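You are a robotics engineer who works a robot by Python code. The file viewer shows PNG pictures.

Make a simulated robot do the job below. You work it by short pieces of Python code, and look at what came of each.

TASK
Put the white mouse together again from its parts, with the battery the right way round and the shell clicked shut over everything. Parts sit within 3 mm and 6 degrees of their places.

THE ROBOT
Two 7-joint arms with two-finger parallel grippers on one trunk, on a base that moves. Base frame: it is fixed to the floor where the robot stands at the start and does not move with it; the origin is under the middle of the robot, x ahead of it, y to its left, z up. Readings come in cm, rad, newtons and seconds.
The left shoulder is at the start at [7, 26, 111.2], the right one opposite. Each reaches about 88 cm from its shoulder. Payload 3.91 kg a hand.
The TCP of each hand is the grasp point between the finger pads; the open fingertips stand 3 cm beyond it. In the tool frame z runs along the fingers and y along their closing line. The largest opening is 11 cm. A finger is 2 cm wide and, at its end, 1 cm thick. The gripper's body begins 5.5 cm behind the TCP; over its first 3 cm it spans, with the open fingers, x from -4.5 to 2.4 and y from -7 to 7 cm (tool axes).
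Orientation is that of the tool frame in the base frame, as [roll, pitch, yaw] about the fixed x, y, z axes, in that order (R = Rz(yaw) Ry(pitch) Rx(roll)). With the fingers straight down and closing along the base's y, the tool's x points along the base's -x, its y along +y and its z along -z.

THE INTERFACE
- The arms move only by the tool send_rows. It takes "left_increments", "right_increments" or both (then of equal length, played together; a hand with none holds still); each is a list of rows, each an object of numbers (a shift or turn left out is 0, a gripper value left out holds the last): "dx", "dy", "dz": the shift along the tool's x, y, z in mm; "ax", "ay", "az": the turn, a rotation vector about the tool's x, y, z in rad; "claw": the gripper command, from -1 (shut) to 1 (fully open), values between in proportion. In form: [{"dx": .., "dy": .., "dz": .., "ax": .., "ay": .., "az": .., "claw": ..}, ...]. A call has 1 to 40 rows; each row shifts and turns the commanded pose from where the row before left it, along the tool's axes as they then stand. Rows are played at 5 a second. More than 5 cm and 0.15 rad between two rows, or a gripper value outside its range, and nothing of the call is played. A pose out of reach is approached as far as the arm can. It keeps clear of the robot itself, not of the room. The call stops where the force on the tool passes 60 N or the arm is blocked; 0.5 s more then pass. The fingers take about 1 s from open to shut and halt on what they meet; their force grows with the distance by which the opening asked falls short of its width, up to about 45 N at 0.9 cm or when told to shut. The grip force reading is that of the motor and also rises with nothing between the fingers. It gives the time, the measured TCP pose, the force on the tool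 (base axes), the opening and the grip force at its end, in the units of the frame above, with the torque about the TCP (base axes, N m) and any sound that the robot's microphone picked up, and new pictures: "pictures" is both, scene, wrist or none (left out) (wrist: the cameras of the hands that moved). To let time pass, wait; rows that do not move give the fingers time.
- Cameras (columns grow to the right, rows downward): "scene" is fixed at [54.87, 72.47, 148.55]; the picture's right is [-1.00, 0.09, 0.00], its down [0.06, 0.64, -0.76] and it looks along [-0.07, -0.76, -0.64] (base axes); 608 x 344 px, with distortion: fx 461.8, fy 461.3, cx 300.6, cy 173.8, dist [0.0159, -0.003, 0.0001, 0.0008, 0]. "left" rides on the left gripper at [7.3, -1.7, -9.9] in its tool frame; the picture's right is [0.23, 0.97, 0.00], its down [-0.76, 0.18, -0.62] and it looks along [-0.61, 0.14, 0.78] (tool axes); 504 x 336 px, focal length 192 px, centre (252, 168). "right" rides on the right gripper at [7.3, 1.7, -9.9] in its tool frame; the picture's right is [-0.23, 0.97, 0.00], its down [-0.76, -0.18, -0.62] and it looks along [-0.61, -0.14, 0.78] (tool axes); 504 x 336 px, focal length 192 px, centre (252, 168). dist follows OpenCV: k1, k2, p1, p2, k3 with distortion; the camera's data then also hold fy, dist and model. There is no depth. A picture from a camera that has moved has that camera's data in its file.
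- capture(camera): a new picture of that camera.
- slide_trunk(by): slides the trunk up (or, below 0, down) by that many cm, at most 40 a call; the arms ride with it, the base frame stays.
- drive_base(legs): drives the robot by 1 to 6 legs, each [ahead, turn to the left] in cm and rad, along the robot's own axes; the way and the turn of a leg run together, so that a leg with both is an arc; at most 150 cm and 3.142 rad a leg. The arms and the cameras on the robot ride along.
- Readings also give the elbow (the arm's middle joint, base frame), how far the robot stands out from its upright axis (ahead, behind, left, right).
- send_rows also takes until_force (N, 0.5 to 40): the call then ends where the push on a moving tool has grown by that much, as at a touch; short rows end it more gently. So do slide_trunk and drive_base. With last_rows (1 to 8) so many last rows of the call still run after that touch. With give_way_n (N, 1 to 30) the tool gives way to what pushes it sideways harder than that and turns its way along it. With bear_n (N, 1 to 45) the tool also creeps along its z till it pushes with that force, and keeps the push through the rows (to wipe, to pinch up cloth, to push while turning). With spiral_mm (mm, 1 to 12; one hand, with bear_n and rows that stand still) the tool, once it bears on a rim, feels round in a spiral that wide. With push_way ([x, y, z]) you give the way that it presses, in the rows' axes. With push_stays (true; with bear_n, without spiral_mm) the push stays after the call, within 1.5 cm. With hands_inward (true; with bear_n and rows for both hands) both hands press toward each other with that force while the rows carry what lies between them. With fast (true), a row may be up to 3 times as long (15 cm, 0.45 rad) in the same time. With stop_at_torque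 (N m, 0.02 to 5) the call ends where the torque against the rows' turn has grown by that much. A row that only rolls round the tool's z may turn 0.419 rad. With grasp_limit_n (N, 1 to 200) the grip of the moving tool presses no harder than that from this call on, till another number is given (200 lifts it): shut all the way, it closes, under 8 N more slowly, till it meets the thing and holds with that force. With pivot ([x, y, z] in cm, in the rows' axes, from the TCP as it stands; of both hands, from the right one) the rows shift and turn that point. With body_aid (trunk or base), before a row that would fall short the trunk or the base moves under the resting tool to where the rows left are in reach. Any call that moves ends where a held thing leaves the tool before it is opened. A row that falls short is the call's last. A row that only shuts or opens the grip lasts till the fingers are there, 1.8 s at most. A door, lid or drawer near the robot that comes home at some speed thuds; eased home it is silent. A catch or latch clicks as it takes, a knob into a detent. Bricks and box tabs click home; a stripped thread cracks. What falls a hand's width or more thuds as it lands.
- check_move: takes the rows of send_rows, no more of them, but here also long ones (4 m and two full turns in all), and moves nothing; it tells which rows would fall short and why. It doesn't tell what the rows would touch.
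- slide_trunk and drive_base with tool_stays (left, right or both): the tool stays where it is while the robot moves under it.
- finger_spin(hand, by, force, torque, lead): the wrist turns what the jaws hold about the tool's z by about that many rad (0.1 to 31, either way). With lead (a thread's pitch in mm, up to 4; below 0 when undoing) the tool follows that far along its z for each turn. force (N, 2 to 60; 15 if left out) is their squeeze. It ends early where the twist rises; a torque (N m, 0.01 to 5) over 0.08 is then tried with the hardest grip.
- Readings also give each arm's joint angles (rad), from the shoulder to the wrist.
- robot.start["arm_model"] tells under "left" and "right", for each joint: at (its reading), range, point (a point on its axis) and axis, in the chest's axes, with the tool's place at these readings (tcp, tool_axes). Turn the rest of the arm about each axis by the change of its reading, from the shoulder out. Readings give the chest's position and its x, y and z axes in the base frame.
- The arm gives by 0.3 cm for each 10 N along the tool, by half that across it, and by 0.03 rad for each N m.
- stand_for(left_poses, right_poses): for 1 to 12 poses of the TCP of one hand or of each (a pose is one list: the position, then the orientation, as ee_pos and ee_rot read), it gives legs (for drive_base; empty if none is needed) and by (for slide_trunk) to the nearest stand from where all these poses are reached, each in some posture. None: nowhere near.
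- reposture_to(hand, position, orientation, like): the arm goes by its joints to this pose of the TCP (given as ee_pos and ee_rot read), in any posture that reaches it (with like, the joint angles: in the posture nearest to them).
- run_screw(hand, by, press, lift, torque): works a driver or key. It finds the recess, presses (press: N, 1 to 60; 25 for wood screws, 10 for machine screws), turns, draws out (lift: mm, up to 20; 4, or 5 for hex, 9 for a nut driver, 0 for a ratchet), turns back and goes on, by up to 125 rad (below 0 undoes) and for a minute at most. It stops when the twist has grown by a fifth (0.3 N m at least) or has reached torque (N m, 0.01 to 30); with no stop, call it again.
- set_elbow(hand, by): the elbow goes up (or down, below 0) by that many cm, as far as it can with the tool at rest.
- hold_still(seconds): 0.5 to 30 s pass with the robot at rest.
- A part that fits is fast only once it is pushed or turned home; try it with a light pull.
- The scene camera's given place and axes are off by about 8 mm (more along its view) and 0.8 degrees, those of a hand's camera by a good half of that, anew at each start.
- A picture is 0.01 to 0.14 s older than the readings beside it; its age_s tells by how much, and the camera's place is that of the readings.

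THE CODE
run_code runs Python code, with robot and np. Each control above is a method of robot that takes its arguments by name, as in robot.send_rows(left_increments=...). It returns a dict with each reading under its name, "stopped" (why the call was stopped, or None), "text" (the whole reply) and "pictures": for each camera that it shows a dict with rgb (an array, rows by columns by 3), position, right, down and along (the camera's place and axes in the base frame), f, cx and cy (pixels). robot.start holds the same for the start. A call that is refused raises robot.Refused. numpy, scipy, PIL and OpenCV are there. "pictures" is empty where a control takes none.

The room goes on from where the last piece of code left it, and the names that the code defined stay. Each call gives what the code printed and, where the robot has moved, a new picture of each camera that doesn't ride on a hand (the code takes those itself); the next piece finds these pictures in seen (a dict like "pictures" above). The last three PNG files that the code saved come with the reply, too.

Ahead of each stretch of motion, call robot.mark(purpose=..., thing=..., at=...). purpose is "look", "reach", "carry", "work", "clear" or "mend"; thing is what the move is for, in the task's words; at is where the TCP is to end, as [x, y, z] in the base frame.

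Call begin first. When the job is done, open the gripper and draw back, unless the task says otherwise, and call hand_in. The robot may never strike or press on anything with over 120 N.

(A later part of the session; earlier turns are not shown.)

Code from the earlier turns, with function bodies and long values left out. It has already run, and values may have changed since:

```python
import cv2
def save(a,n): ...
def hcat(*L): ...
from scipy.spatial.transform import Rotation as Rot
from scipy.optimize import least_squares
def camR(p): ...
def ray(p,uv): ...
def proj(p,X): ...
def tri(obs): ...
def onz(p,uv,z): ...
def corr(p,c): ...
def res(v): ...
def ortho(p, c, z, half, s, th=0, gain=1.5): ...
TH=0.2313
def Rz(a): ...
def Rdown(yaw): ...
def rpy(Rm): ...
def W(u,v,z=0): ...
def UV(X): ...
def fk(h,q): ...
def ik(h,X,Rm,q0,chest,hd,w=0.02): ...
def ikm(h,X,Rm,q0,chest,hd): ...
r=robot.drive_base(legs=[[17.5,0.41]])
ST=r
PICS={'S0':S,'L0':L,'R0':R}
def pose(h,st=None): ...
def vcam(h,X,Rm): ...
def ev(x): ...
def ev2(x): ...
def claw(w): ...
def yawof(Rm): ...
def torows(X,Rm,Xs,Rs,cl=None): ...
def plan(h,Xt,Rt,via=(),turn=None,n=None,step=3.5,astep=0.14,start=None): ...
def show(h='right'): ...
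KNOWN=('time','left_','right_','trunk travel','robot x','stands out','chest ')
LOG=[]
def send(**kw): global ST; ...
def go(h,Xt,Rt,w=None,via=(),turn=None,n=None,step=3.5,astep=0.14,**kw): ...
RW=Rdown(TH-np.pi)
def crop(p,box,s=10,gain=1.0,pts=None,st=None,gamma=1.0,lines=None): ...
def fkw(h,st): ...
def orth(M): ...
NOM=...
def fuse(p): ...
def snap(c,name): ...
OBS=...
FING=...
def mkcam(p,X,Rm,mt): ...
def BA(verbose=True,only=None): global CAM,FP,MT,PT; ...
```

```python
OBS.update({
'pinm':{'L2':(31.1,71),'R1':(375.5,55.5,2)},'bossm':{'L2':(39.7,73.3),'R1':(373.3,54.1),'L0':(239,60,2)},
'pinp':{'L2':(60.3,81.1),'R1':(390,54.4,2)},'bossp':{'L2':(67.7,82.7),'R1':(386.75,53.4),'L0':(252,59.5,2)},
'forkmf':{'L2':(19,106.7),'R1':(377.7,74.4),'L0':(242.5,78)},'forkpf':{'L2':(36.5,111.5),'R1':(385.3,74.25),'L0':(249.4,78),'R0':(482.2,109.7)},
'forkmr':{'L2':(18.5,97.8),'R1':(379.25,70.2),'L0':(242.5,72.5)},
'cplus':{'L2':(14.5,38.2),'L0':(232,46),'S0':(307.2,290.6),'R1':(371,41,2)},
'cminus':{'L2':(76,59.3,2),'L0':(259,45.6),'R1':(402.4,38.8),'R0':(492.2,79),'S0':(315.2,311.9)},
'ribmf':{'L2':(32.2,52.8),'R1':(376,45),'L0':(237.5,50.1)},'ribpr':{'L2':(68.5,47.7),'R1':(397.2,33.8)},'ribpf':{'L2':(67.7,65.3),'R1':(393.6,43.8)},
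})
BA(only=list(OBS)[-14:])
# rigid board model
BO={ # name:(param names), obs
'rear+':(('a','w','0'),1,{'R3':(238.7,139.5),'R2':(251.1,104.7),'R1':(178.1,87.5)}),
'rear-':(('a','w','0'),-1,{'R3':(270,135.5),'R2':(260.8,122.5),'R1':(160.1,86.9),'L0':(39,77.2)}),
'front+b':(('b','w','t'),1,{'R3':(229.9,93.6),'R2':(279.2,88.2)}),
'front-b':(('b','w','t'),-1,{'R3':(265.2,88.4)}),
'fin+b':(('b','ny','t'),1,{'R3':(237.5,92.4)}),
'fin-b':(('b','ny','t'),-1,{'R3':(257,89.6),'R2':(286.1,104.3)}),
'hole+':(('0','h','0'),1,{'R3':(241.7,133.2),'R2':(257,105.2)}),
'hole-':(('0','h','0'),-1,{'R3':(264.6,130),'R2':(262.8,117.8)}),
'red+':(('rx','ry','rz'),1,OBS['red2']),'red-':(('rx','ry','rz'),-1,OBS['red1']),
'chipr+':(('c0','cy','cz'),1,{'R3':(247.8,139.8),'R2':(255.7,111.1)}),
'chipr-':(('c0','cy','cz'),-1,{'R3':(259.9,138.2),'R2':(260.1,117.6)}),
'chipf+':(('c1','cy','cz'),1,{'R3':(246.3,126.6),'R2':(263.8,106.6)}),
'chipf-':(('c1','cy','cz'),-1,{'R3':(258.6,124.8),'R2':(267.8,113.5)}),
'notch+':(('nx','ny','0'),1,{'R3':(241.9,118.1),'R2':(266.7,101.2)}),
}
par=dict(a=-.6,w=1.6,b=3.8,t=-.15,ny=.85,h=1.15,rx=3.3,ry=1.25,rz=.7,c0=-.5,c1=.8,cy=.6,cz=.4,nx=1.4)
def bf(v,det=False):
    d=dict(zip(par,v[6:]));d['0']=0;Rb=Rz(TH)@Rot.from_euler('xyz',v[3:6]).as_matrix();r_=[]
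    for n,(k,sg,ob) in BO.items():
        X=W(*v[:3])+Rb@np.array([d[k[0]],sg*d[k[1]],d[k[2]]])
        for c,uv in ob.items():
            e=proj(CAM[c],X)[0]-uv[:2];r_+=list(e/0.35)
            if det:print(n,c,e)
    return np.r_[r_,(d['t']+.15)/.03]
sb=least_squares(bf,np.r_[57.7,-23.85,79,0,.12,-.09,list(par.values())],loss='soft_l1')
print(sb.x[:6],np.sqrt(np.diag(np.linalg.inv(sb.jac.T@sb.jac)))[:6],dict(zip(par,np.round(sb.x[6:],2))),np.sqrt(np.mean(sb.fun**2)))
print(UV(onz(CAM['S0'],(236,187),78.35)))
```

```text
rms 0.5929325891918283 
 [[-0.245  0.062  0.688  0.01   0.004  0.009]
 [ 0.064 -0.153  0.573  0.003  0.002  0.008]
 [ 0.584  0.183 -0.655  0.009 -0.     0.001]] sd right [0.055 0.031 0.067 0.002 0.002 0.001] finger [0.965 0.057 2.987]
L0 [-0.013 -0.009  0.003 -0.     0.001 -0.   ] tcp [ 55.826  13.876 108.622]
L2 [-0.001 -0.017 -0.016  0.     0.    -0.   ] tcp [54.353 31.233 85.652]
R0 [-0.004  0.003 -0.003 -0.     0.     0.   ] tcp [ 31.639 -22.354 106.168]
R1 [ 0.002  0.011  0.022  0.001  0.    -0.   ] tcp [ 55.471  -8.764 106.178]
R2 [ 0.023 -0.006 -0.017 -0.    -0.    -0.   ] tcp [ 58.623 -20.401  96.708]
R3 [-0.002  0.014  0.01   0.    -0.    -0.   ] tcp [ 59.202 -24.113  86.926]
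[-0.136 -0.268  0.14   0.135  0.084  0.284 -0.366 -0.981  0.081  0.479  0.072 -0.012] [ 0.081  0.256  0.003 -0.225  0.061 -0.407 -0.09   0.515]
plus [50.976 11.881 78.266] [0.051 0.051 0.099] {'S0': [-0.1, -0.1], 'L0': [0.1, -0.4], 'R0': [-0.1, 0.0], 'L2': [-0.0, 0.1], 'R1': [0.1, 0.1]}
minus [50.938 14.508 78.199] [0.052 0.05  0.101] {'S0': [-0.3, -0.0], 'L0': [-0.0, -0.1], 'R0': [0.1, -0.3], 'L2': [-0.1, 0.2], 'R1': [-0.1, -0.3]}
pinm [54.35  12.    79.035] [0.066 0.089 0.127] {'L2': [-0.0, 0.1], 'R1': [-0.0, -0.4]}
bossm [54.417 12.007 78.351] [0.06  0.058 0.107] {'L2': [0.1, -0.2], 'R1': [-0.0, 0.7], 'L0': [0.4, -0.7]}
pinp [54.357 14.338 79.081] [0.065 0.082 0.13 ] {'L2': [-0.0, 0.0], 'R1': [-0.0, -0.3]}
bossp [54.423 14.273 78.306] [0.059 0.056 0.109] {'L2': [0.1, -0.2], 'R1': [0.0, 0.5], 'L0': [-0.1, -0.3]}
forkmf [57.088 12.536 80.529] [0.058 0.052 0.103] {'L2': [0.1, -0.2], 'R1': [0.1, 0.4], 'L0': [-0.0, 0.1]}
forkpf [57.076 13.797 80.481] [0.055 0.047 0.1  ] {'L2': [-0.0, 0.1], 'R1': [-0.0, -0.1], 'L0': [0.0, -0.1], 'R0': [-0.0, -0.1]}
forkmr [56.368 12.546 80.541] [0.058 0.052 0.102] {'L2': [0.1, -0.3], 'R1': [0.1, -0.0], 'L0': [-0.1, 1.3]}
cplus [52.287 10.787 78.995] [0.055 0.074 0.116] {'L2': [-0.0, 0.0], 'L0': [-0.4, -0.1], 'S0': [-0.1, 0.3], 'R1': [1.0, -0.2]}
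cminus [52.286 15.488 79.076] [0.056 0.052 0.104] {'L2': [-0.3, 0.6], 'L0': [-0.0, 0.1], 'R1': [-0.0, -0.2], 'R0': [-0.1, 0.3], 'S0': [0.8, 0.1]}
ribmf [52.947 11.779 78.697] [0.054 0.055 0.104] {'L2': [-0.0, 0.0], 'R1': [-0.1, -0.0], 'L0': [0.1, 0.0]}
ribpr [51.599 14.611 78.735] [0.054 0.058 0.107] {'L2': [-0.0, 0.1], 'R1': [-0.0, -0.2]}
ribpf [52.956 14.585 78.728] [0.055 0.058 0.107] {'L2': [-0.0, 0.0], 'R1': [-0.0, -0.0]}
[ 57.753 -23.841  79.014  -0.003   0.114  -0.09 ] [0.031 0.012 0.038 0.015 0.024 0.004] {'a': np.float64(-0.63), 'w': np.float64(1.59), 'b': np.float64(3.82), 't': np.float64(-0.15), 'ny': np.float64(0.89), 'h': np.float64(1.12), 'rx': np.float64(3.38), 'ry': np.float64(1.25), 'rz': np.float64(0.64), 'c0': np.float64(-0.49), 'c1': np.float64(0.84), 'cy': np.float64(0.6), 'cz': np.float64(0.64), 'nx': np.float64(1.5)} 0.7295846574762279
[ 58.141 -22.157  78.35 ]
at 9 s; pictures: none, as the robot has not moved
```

```python
save(np.vstack([hcat(crop(PICS['S0'],(208,160,248,196),20,2.2),crop(seen['scene'],(208,160,248,196),20,2.2)),hcat(crop(PICS['L0'],(35,70,75,106),20,1.7),crop(PICS['R0'],(270,164,310,200),20,1.9))]),'a.png')
def ortho(p,c,z,half,s,gain=1.5,gamma=1,lines=None,pts=None):
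    n=int(2*half[0]*s);m=int(2*half[1]*s)
    u=c[0]+half[0]-(np.arange(n)+.5)/s; v=c[1]+half[1]-(np.arange(m)+.5)/s
    Uu,V=np.meshgrid(u,v,indexing='ij')
    X=np.stack([Uu,V,np.full_like(Uu,z)],-1).reshape(-1,3)@Rz(TH).T
    uv=proj(p,X).reshape(n,m,2).astype(np.float32)
    a=cv2.remap(p['rgb'].astype(np.float32),uv[...,0],uv[...,1],cv2.INTER_CUBIC)
    a=(np.clip(a*gain/255,0,1)**gamma*255).astype(np.uint8).copy()
    for k in range(int(np.ceil(u.min())),int(u.max())+1):
        Y=int((c[0]+half[0]-k)*s);cv2.line(a,(0,Y),(10,Y),(255,255,0),1);cv2.putText(a,str(k),(12,Y+4),0,0.4,(255,255,0),1)
    for k in range(int(np.ceil(v.min())),int(np.floor(v.max()))+1):
        Xp=int((c[1]+half[1]-k)*s);cv2.line(a,(Xp,0),(Xp,10),(255,255,0),1);cv2.putText(a,str(k),(Xp-10,22),0,0.4,(255,255,0),1)
    for q in (pts if pts is not None else []): cv2.circle(a,(int((c[1]+half[1]-q[1])*s),int((c[0]+half[0]-q[0])*s)),2,(255,0,255),-1)
    for l in lines or []:
        l=np.array(l);cv2.polylines(a,[np.round(np.c_[(c[1]+half[1]-l[:,1])*s-.5,(c[0]+half[0]-l[:,0])*s-.5]*16).astype(np.int32)],False,(255,220,0),1,cv2.LINE_AA,4)
    return a
save(hcat(*[ortho(CAM[k],(59.5,-25.5),78.8,(4,5),90,1.9) for k in ('R3','R2')]),'b.png')
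```

```text
at 9 s; pictures: a.png, b.png
```

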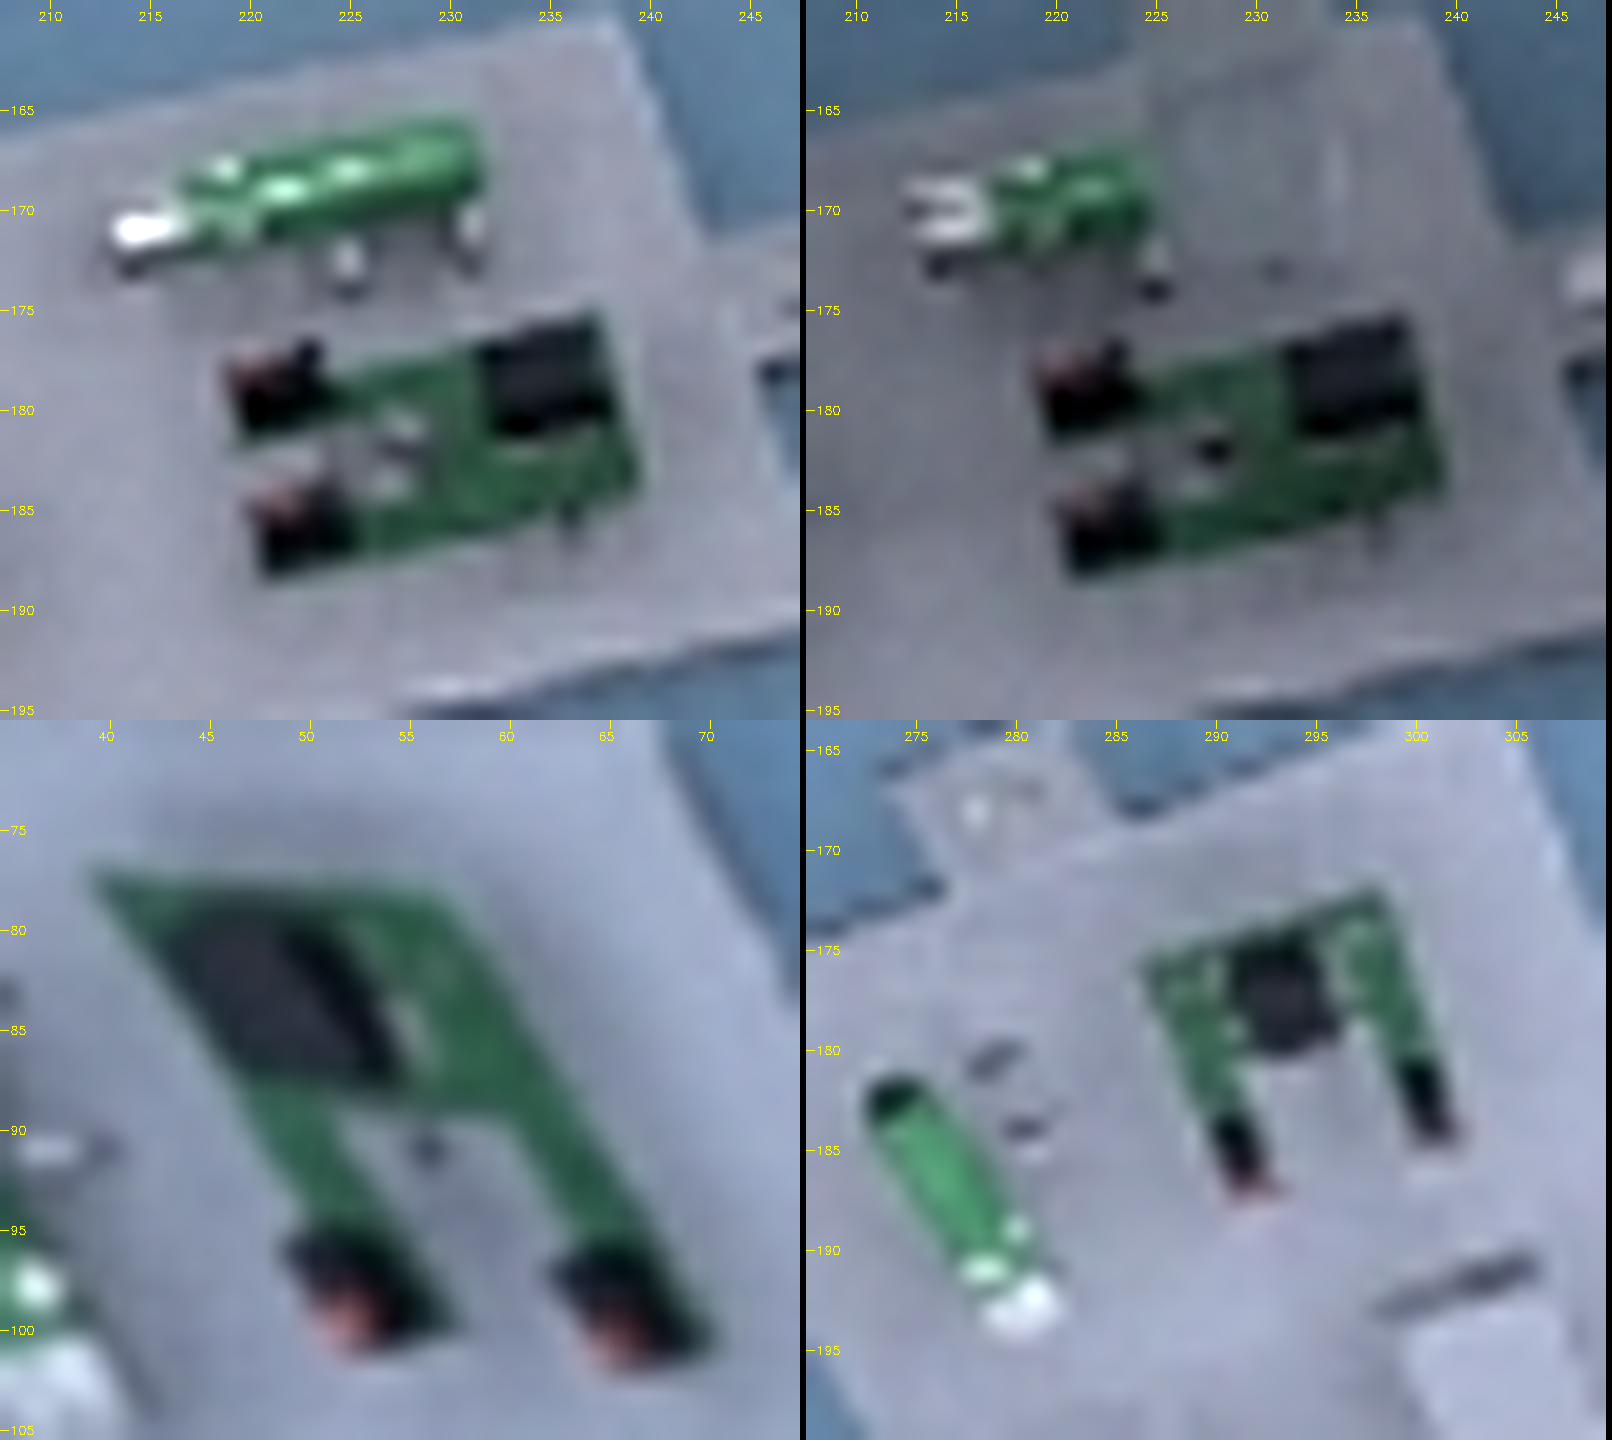

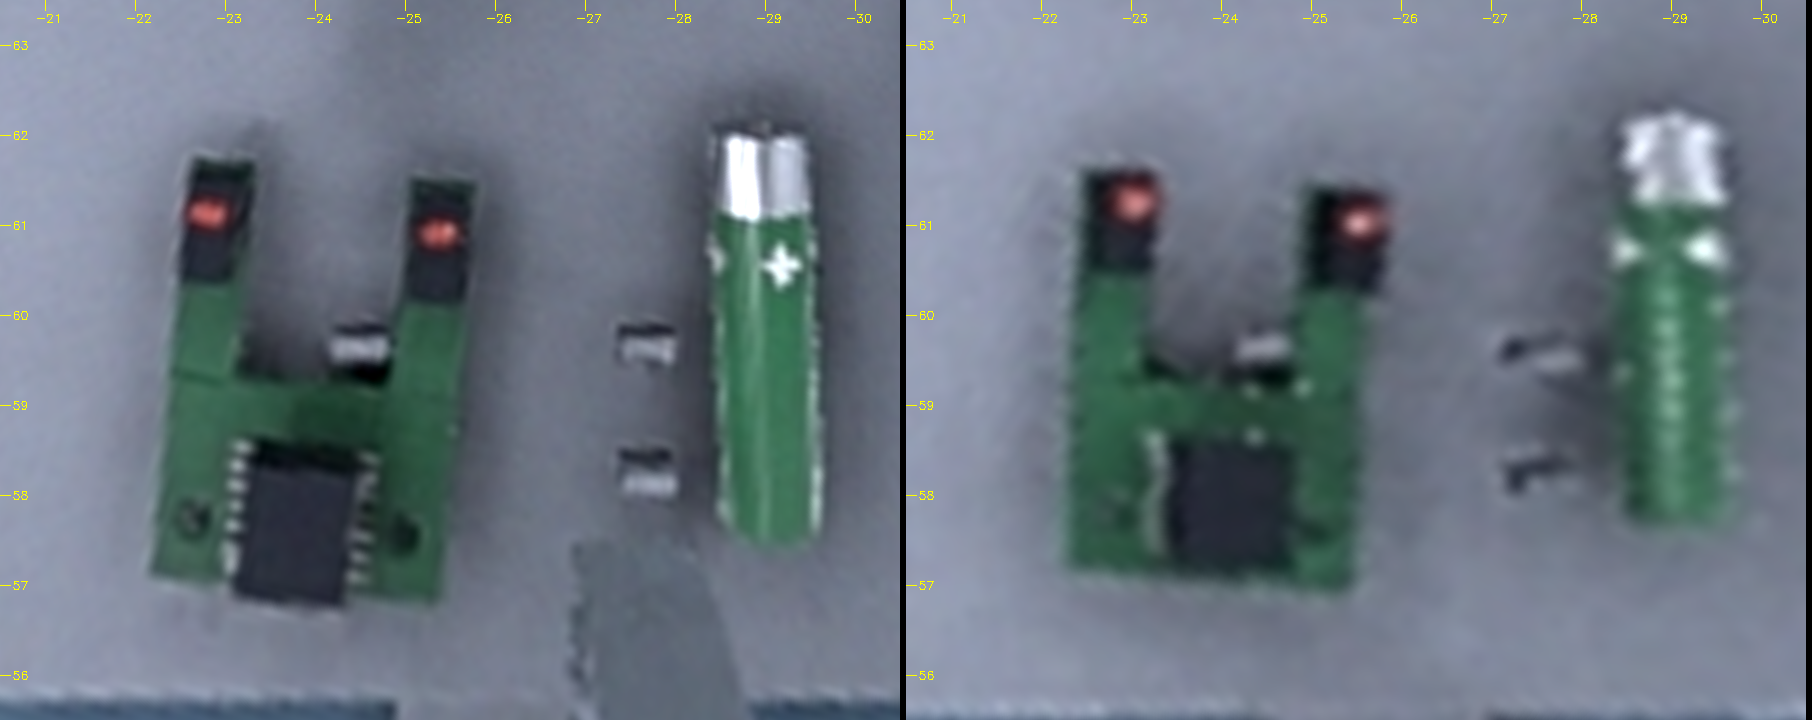

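```python
c=CAM['L2']
for z in (78.0,78.23,78.5,78.6,78.7,78.8,78.9):
    print(z,[UV(onz(c,uv,z))[:2] for uv in [(19.3,58),(21,58),(25.7,59),(82.3,76),(86,77),(89.3,78),(92,78)]])
save(hcat(*[ortho(CAM[k],(54.3,13.15),78.65,(5.8,3.4),65,1.9) for k in ('L2','R1','L0','S0')]),'b.png')
save(crop(c,(10,45,100,100),20,1.8),'a.png')
```

```text
78.0 [array([53.816, 10.022]), array([53.768, 10.16 ]), array([53.718, 10.538]), array([53.513, 15.208]), array([53.49 , 15.522]), array([53.478, 15.803]), array([53.4  , 16.029])]
78.23 [array([53.777, 10.267]), array([53.73 , 10.403]), array([53.68 , 10.777]), array([53.477, 15.39 ]), array([53.455, 15.699]), array([53.443, 15.977]), array([53.366, 16.2  ])]
78.5 [array([53.731, 10.555]), array([53.685, 10.689]), array([53.636, 11.057]), array([53.436, 15.602]), array([53.413, 15.908]), array([53.402, 16.181]), array([53.326, 16.401])]
78.6 [array([53.714, 10.661]), array([53.668, 10.794]), array([53.62, 11.16]), array([53.421, 15.681]), array([53.398, 15.985]), array([53.387, 16.257]), array([53.311, 16.476])]
78.7 [array([53.697, 10.767]), array([53.651, 10.9  ]), array([53.603, 11.264]), array([53.405, 15.76 ]), array([53.383, 16.062]), array([53.372, 16.333]), array([53.297, 16.55 ])]
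78.8 [array([53.68 , 10.874]), array([53.635, 11.006]), array([53.587, 11.368]), array([53.39 , 15.839]), array([53.368, 16.139]), array([53.357, 16.408]), array([53.282, 16.625])]
78.9 [array([53.663, 10.98 ]), array([53.618, 11.111]), array([53.57 , 11.471]), array([53.374, 15.918]), array([53.352, 16.216]), array([53.341, 16.484]), array([53.267, 16.699])]
at 9 s; pictures: b.png, a.png
```

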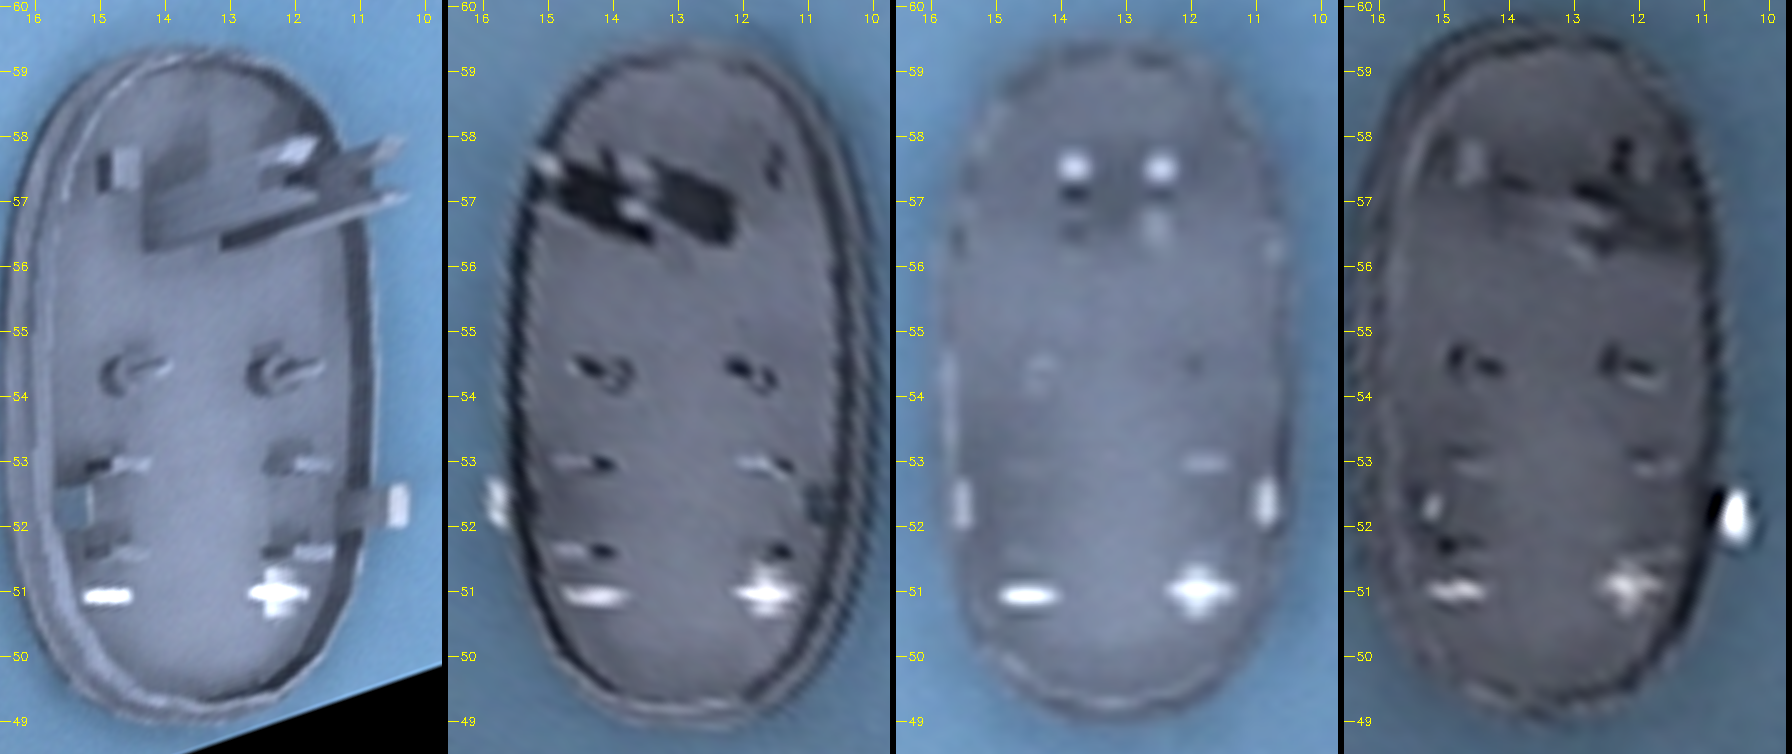

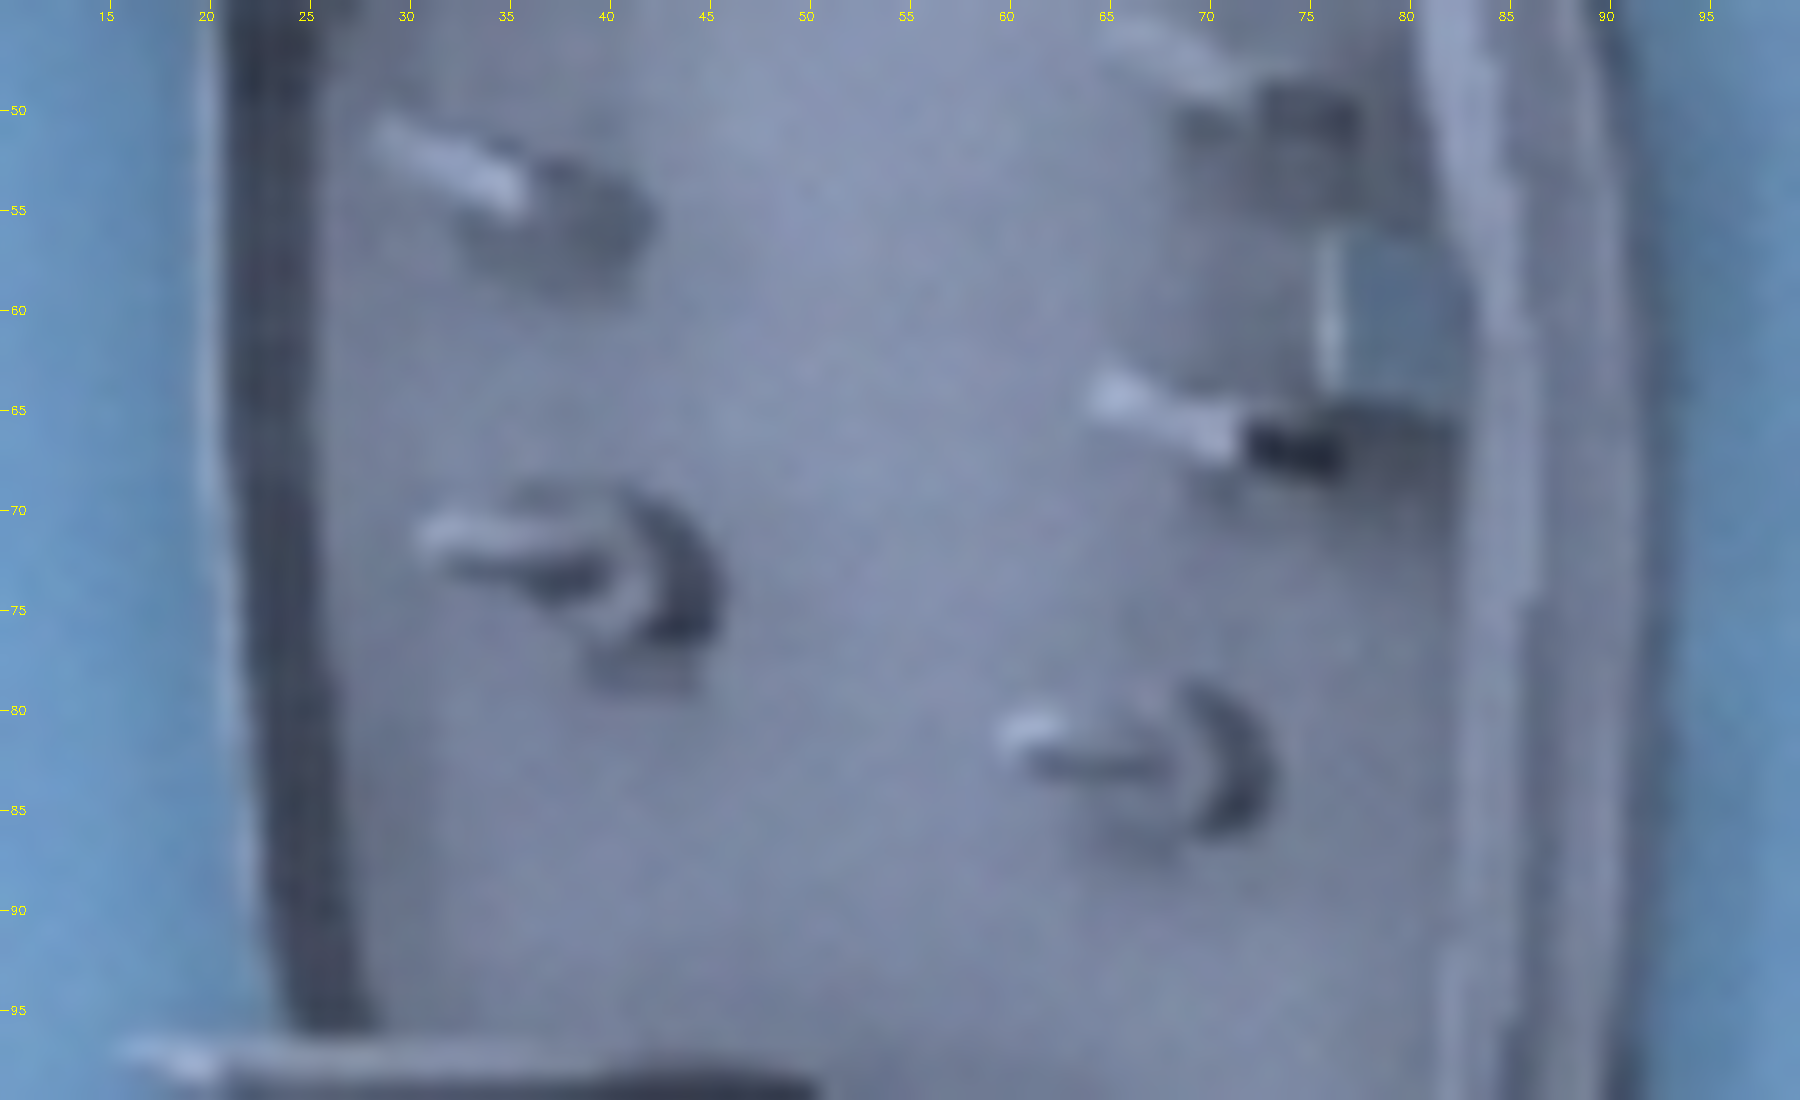

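```python
def cam(name,dX=None):
    p=PICS[name];X,Rm=fuse(p)
    if dX is not None:X=X+W(*dX)
    CAM[name]=mkcam(p,X,Rm,MT[p['cam']]);return CAM[name]
EST={'right':(CAM['R3']['X'],CAM['R3']['R']),'left':(CAM['L2']['X'],CAM['L2']['R'])}
def pose(h,st=None): return EST[h]
def upd(h,pred=None,name=None):
    p=snap(h,name or 'tmp');X,Rm=fuse(p)
    if pred is not None:
        print('  fused-pred',UV(X-pred[0]),UV(Rot.from_matrix(Rm@pred[1].T).as_rotvec()))
    EST[h]=(X,Rm)
    return cam(name or 'tmp')
def send(name=None,**kw):
    global ST
    ST=robot.send_rows(**kw);LOG.append((kw,ST))
    for l in ST['text'].splitlines():
        if not l.startswith(KNOWN) or 'mean' in l: print('>>',l)
    for h in ('left','right'):
        if h+'_increments' in kw:
            X,Rm=EST[h]
            for w in kw[h+'_increments']:
                X=X+Rm@np.array([w.get(k,0) for k in('dx','dy','dz')])/10;Rm=Rm@Rot.from_rotvec([w.get(k,0) for k in('ax','ay','az')]).as_matrix()
            upd(h,(X,Rm),name if h=='right' else None);show(h)
    return ST
Rb=Rz(TH)@Rot.from_euler('xyz',[0,0.122,-0.09]).as_matrix();Ob=W(57.753,-23.841,79.014)
Xg=Ob+Rb@np.array([1.1,0,-0.24+3.0]);Rg=Rb@Rdown(-np.pi)
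print(UV(Xg))
robot.mark(purpose="reach",thing="circuit board",at=list(map(float,Xg)))
go('right',Xg,Rg,w=4.0,via=[Xg+Rb@np.array([0,0,3.])],step=1.0,name='R4',until_force=4)
c=CAM['R4'];BP=dict(zip(par,sb.x[6:]));BP['0']=0
def boardpts(): return {n:np.array([BP[k[0]],sg*BP[k[1]],BP[k[2]]]) for n,(k,sg,ob) in BO.items()}
BM=boardpts()
save(crop(c,(200,85,320,185),11,2.0,gamma=.85,pts=proj(c,Ob+np.array(list(BM.values()))@Rb.T)),'a.png')
save(crop(c,(130,0,400,220),5,1.7,pts=proj(c,np.array(list(PT.values())))),'b.png')
```

```text
[ 59.175 -23.969  81.62 ]
>> right joints allow a turn about the tool's z of: [2.793, -2.967]
  fused-pred [-0.175  0.129  0.076] [-0.001 -0.005  0.004]
right uvz [ 59.    -23.84   81.696] yaw-TH -3.2273 z-axis [-0.116  0.01  -0.993] F [ 0.435  0.103 -0.8  ] T [-0.025  0.026  0.02 ] open 4.02 grip 0.0 
  q [1.866, 0.812, -2.15, 2.314, -1.155, 0.028, 0.113] elbow [ 60.24  -45.604 117.65 ] chest z 111.09 stopped None
at 11 s; pictures: scene, a.png, b.png
```

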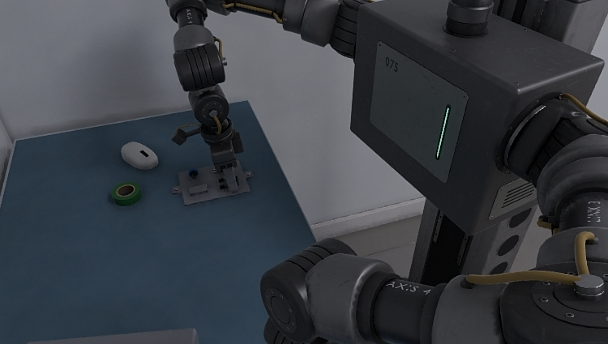

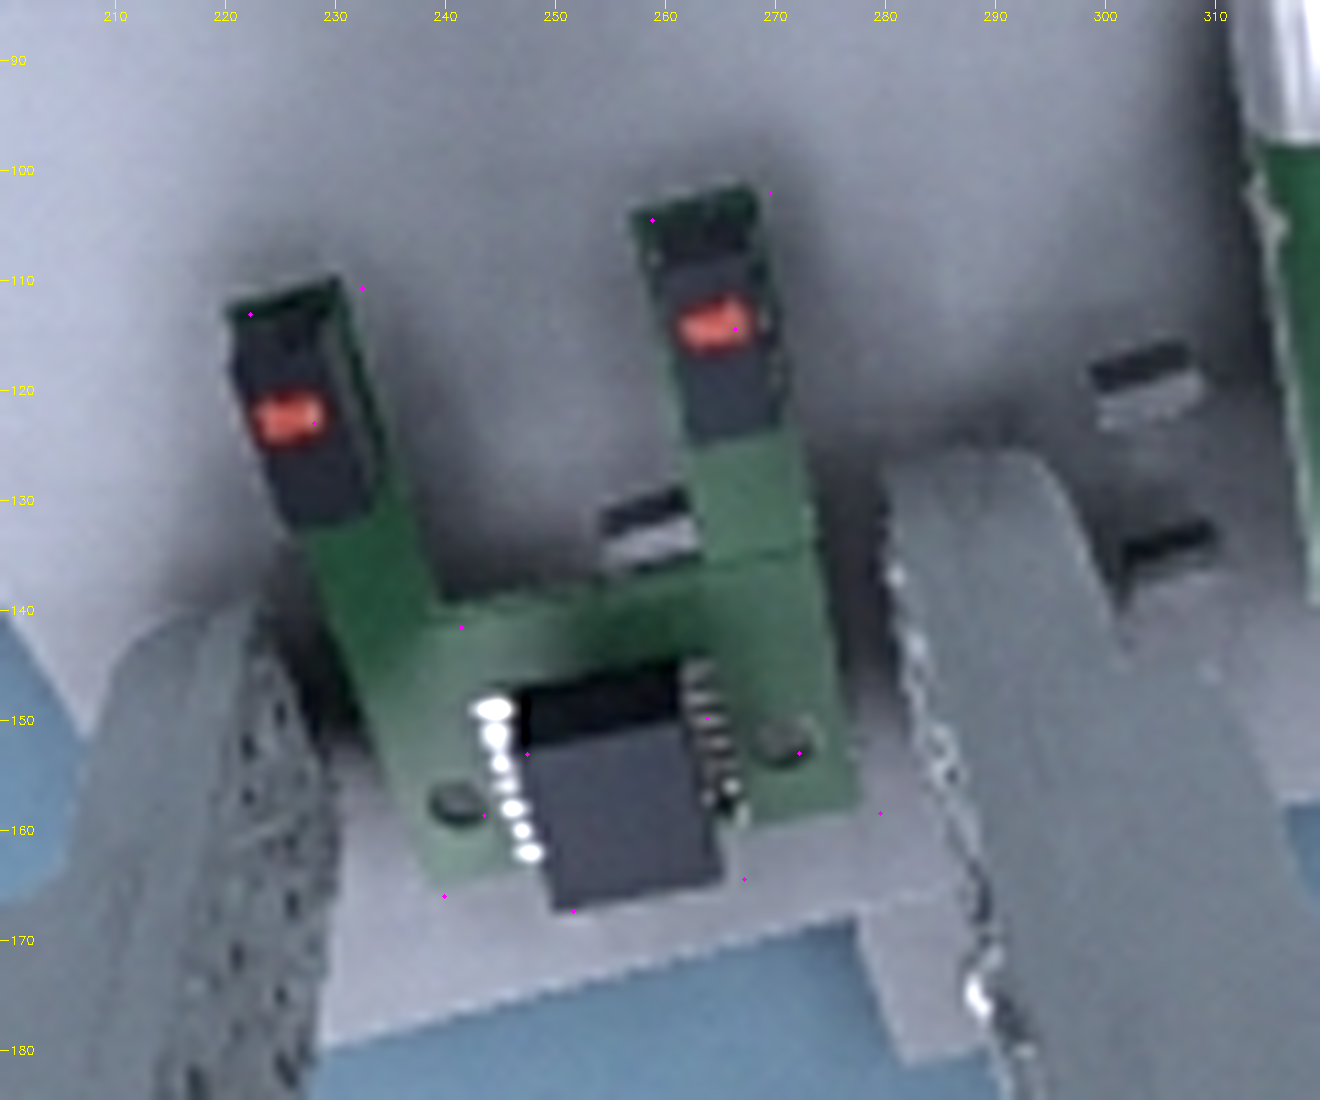

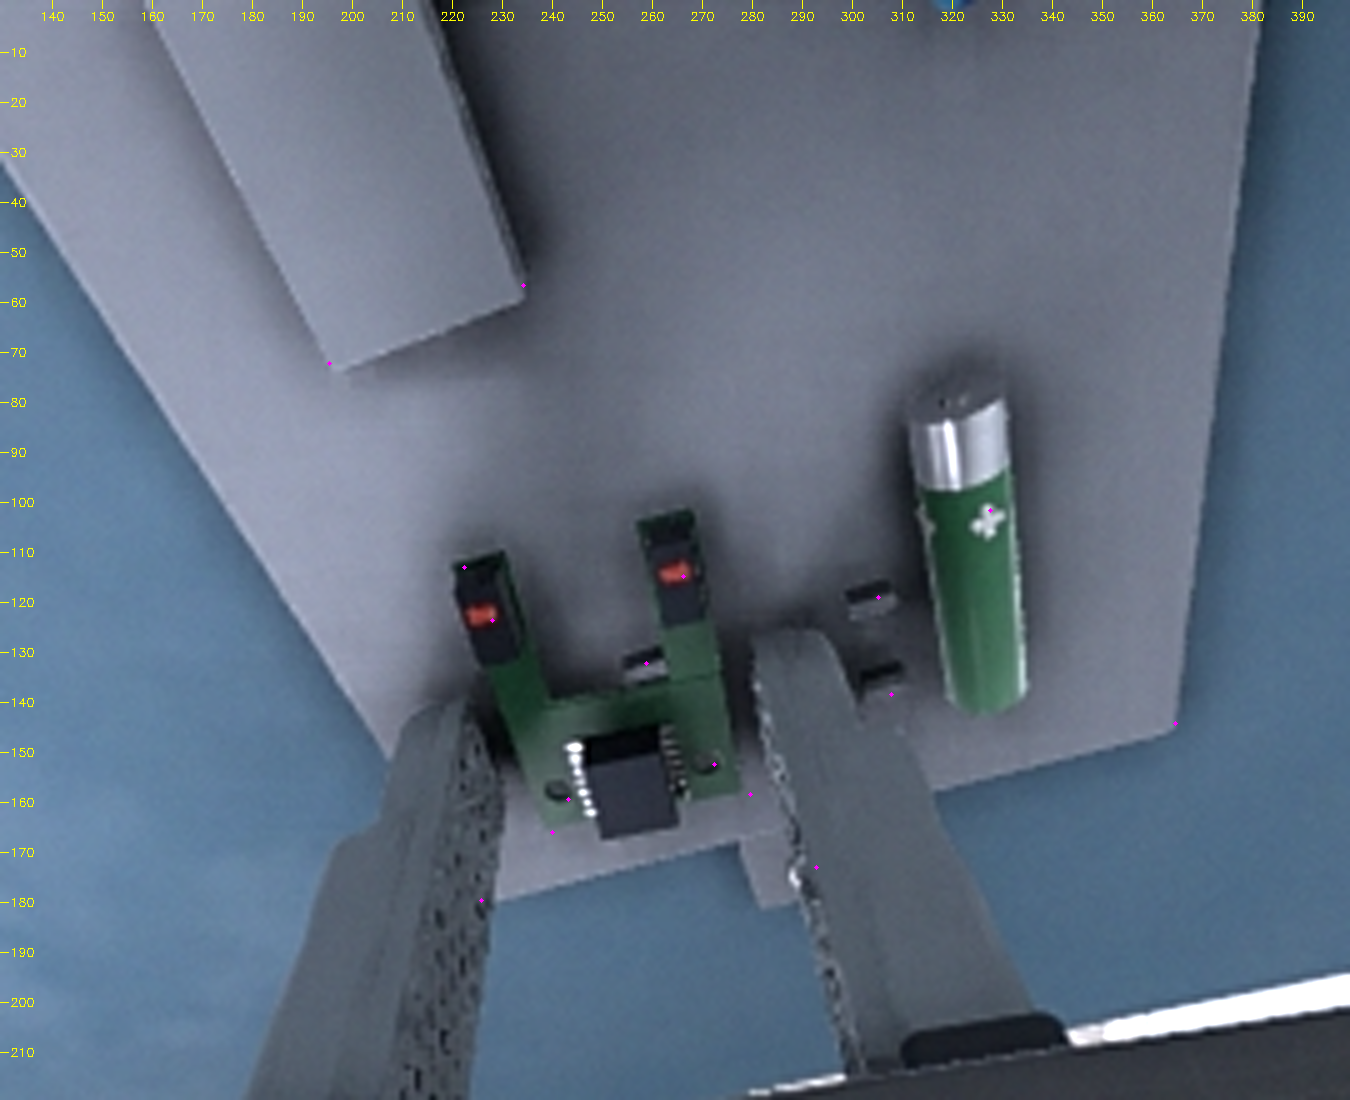

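```python
b4={'red+':(225.8,122.4),'red-':(264.4,114),'front+b':(220,112),'fin+b':(230.4,109.6),'fin-b':(256.8,103.8),'front-b':(268.1,101),'rear-':(277.9,158),'rear+':(238.8,165),'hole+':(241.1,157.8),'hole-':(270.9,152.2),'chipr+':(249.8,167.5),'chipr-':(265.4,164.7),'chipf+':(246.5,152.9),'chipf-':(261.5,149.8),'notch+':(239.6,139.4)}
for k,uv in {'post':(258.8,133.8),'post2':(304,120.9),'blk2':(196.3,74.3),'blk1':(234.3,59.1),'trayA':(364.5,145.5),'batplus':(326.9,103.7)}.items(): OBS[k]['R4']=uv
BA(only=['post','post2','blk1','blk2','trayA','trayB','batplus','red1','red2'])
def fitpose(M,obs,X0,R0,sig=(1,1,1,1,1,1),sp=0.35):
    """obs: list of (cam,{name:uv}); prior sigmas in table axes"""
    def un(v): return X0+W(*v[:3]),Rot.from_rotvec(W(*v[3:])).as_matrix()@R0
    def f(v):
        X,Rm=un(v);r_=[(proj(c,X+np.array([M[n] for n in o])@Rm.T)-np.array([u[:2] for u in o.values()])).ravel()/sp for c,o in obs]
        return np.concatenate(r_+[v/np.array(sig)])
    s_=least_squares(f,np.zeros(6),loss='soft_l1');X,Rm=un(s_.x)
    print('fit',UV(X),Rot.from_matrix(Rz(-TH)@Rm).as_euler('xyz'),'sd',np.sqrt(np.diag(np.linalg.inv(s_.jac.T@s_.jac))),'rms',round(np.sqrt(np.mean(s_.fun**2)),2));return X,Rm
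sb=least_squares(bf,sb.x,loss='soft_l1');print(sb.x);BP=dict(zip(par,sb.x[6:]));BP['0']=0;BM=boardpts()
c=CAM['R4'];X,Rm=fitpose(BM,[(c,b4)],Ob,Rb)
print('board in tool',c['R'].T@(X-c['X']),Rot.from_matrix(Rdown(-np.pi)@c['R'].T@Rm).as_euler('xyz'))
p=snap('right','R4b');print(p['position']-PICS['R4']['position'],cv2.phaseCorrelate(p['rgb'][20:130,180:370].mean(2),PICS['R4']['rgb'][20:130,180:370].mean(2)))
print(UV(p['tcp']),UV(fkw('right',ST)[0]),UV(p['position']-c['R']@NOM['right'][0]))
```

```text
rms 0.5930158855012805 
 [[-0.228  0.066  0.665  0.01   0.004  0.009]
 [ 0.09  -0.144  0.552  0.002  0.001  0.008]
 [ 0.59   0.211 -0.652  0.01  -0.     0.002]] sd right [0.054 0.031 0.066 0.002 0.002 0.001] finger [0.968 0.066 2.984]
L0 [-0.012 -0.007  0.004 -0.     0.001 -0.   ] tcp [ 55.828  13.878 108.624]
L2 [-0.002 -0.02  -0.015  0.     0.    -0.   ] tcp [54.352 31.231 85.653]
R0 [-0.003  0.008 -0.005  0.     0.     0.   ] tcp [ 31.641 -22.349 106.165]
R1 [-0.003  0.01   0.021  0.001  0.    -0.   ] tcp [ 55.466  -8.763 106.177]
R2 [ 0.011 -0.014 -0.013 -0.    -0.    -0.   ] tcp [ 58.609 -20.406  96.711]
R3 [-0.043  0.019  0.012  0.     0.    -0.   ] tcp [ 59.163 -24.099  86.928]
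R4 [ 0.061 -0.001 -0.004  0.    -0.     0.   ] tcp [ 59.059 -23.855  81.692]
[-0.104 -0.274  0.181  0.124  0.061  0.306 -0.392 -0.957  0.035  0.492  0.131 -0.013] [ 0.081  0.249  0.013 -0.22   0.061 -0.414 -0.098  0.524]
trayA [ 55.393 -32.023  78.337] [0.05  0.051 0.093] {'R1': [-0.2, 0.2], 'R2': [0.0, -0.0], 'R3': [0.1, 0.1], 'S0': [-0.2, 0.1], 'L0': [-0.0, -0.3], 'R0': [0.0, 0.1], 'R4': [-0.2, -0.0]}
trayB [ 55.408 -20.116  78.404] [0.051 0.042 0.1  ] {'R1': [0.4, -0.1], 'R2': [0.2, -0.2], 'R3': [0.0, 0.1], 'S0': [-0.1, -0.3], 'L0': [0.1, -0.2], 'R0': [-0.1, -0.3]}
blk1 [ 64.666 -24.675  79.175] [0.045 0.037 0.117] {'R1': [-0.3, 0.1], 'R2': [-0.4, 0.1], 'R3': [-0.2, -0.2], 'R4': [0.0, -0.0]}
blk2 [ 64.654 -22.491  79.247] [0.044 0.038 0.104] {'R1': [-0.1, -0.1], 'R2': [-0.1, 0.1], 'R3': [0.1, -0.1], 'R4': [-0.2, -0.0]}
red1 [ 61.041 -25.373  79.334] [0.046 0.043 0.1  ] {'R1': [-0.0, -0.0], 'R2': [0.3, 0.3], 'R3': [-0.0, 0.1], 'S0': [0.3, -0.1], 'L0': [0.4, 0.1], 'R0': [0.1, -0.2]}
red2 [ 61.26  -22.881  79.335] [0.045 0.04  0.096] {'R1': [-0.1, -0.1], 'R2': [0.1, -0.0], 'R3': [-0.0, 0.0], 'S0': [0.3, 0.3], 'L0': [-0.2, 0.3], 'R0': [0.1, 0.0]}
post [ 59.588 -24.485  78.8  ] [0.061 0.038 0.119] {'R2': [-0.0, 0.1], 'R3': [0.0, 0.0], 'R4': [-0.1, -0.0]}
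post2 [ 59.594 -27.682  78.846] [0.06  0.049 0.122] {'R2': [0.0, -1.2], 'R3': [0.1, 0.4], 'R1': [1.6, 0.8], 'R4': [0.3, -0.0]}
batplus [ 60.76  -29.026  79.485] [0.05  0.051 0.108] {'R2': [0.2, -0.0], 'R3': [-0.1, 0.1], 'R1': [0.2, -0.1], 'R4': [0.1, -0.0]}
[ 57.74  -23.832  79.079  -0.003   0.114  -0.09   -0.633   1.59    3.81   -0.148   0.888   1.121   3.373   1.251   0.634  -0.492   0.842   0.597   0.643
   1.499]
fit [ 58.011 -23.785  79.133] [-0.022  0.102 -0.091] sd [0.035 0.016 0.046 0.013 0.01  0.006] rms 1.14
board in tool [-0.746  0.02   2.664] [-0.022 -0.014 -0.005]
[0. 0. 0.] ((-0.02057600368596013, 0.008190506949055987), 0.9873972868312747)
[ 58.998 -23.963  81.67 ] [ 59.084 -23.945  81.659] [ 58.952 -23.728  81.727]
at 11 s; pictures: none, as the robot has not moved
```

```python
EST['right']=(c['X'],c['R'])
send(right_increments=[dict(claw=-1)],grasp_limit_n=10,name='R5')
c=CAM['R5']
save(hcat(crop(CAM['R4'],(210,95,300,180),10,2.0,gamma=.85),crop(c,(210,95,300,180),10,2.0,gamma=.85)),'a.png')
```

```text
>> left_mean force: [-0.02, 0.0, -0.04]
>> right_mean force: [-0.06, -0.16, 0.09]
>> right joints allow a turn about the tool's z of: [2.793, -2.967]
  fused-pred [ 0.019 -0.024  0.049] [-0.002  0.003  0.001]
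right uvz [ 59.078 -23.879  81.741] yaw-TH -3.2265 z-axis [-0.119  0.008 -0.993] F [-0.035 -1.019  1.   ] T [-0.017  0.014  0.   ] open 3.12 grip 12.5 
  q [1.866, 0.812, -2.149, 2.311, -1.157, 0.033, 0.11] elbow [ 60.061 -45.49  117.85 ] chest z 111.09 stopped None
at 13 s; pictures: scene, a.png
```

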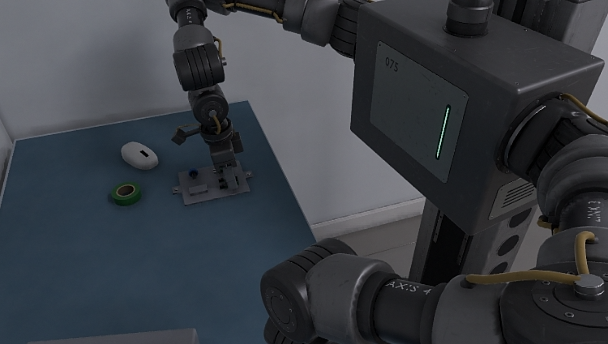

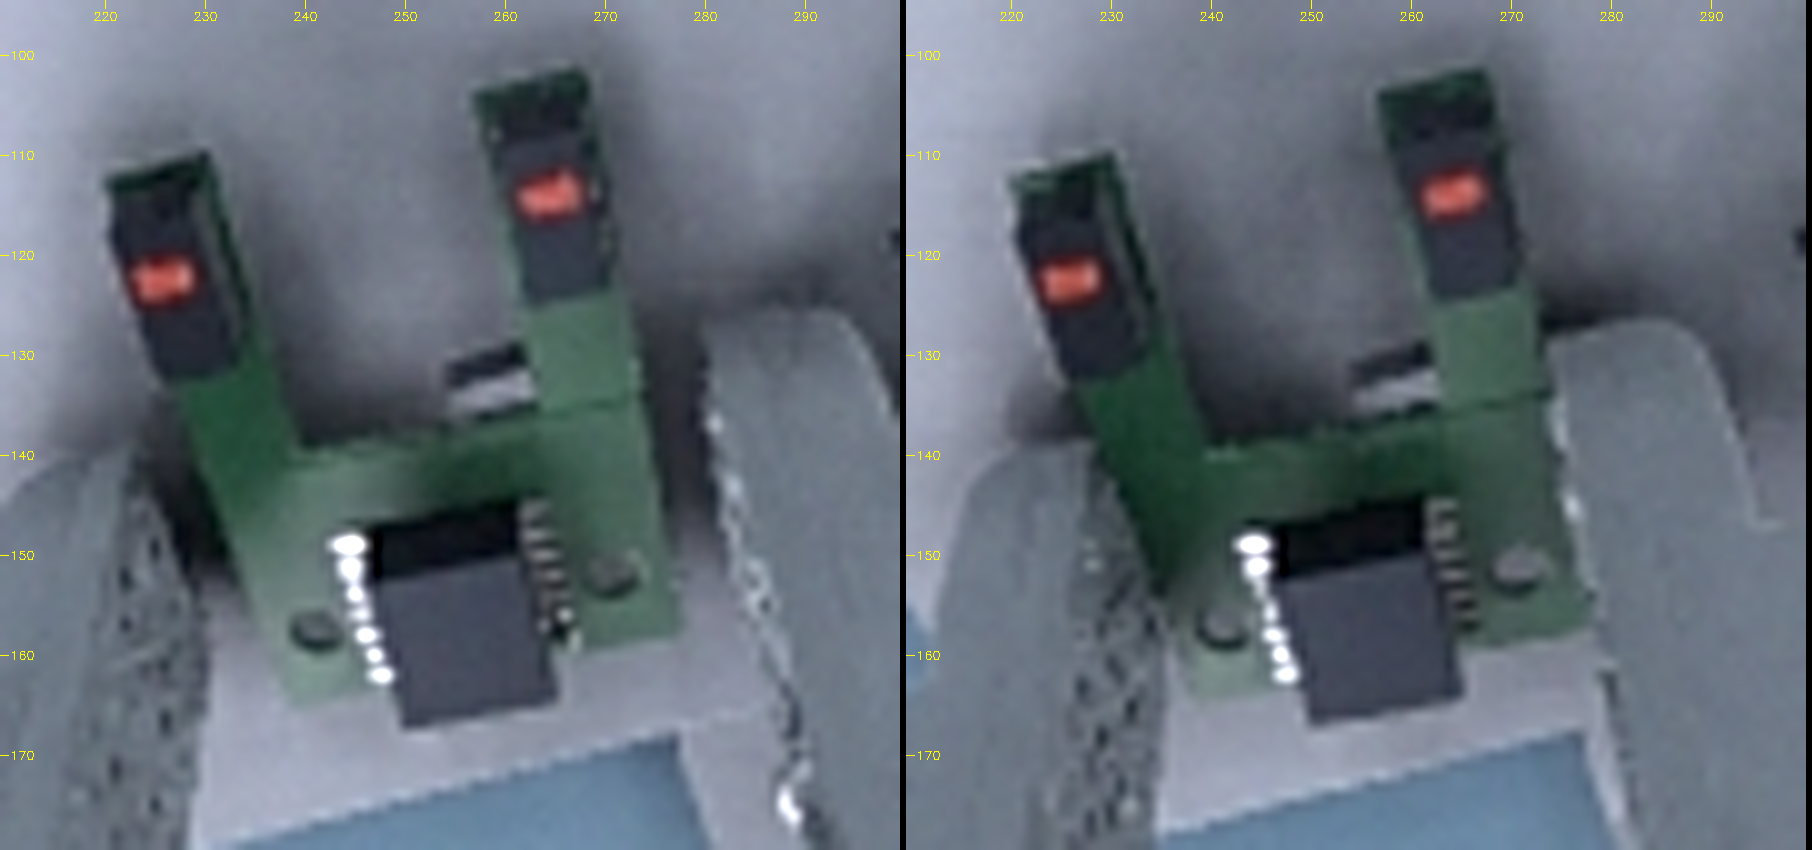

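```python
X0=pose('right')[0];Xt=W(53.8,6.5,86.3)
robot.mark(purpose="carry",thing="circuit board",at=list(map(float,W(55.1,13.15,81.5))))
go('right',Xt,RW,via=[X0+[0,0,5],X0+[0,0,9],W(54,-8,89)],name='R6')
c=CAM['R6']
save(crop(c,(0,0,504,336),3,1.4),'a.png');save(crop(c,(120,50,300,200),8,1.9,gamma=.9),'b.png')
```

```text
>> right joints allow a turn about the tool's z of: [2.269, -3.665]
  fused-pred [ 0.06  -0.112 -0.066] [ 0.003 -0.    -0.006]
right uvz [53.86   6.388 86.234] yaw-TH -3.1475 z-axis [ 0.     0.003 -1.   ] F [0.859 1.03  0.2  ] T [ 0.005 -0.022 -0.02 ] open 3.12 grip 12.2 
  q [1.918, -0.077, -1.904, 2.059, -1.093, 0.141, 0.721] elbow [ 63.556 -13.16  122.94 ] chest z 111.13 stopped None
at 16 s; pictures: scene, a.png, b.png
```

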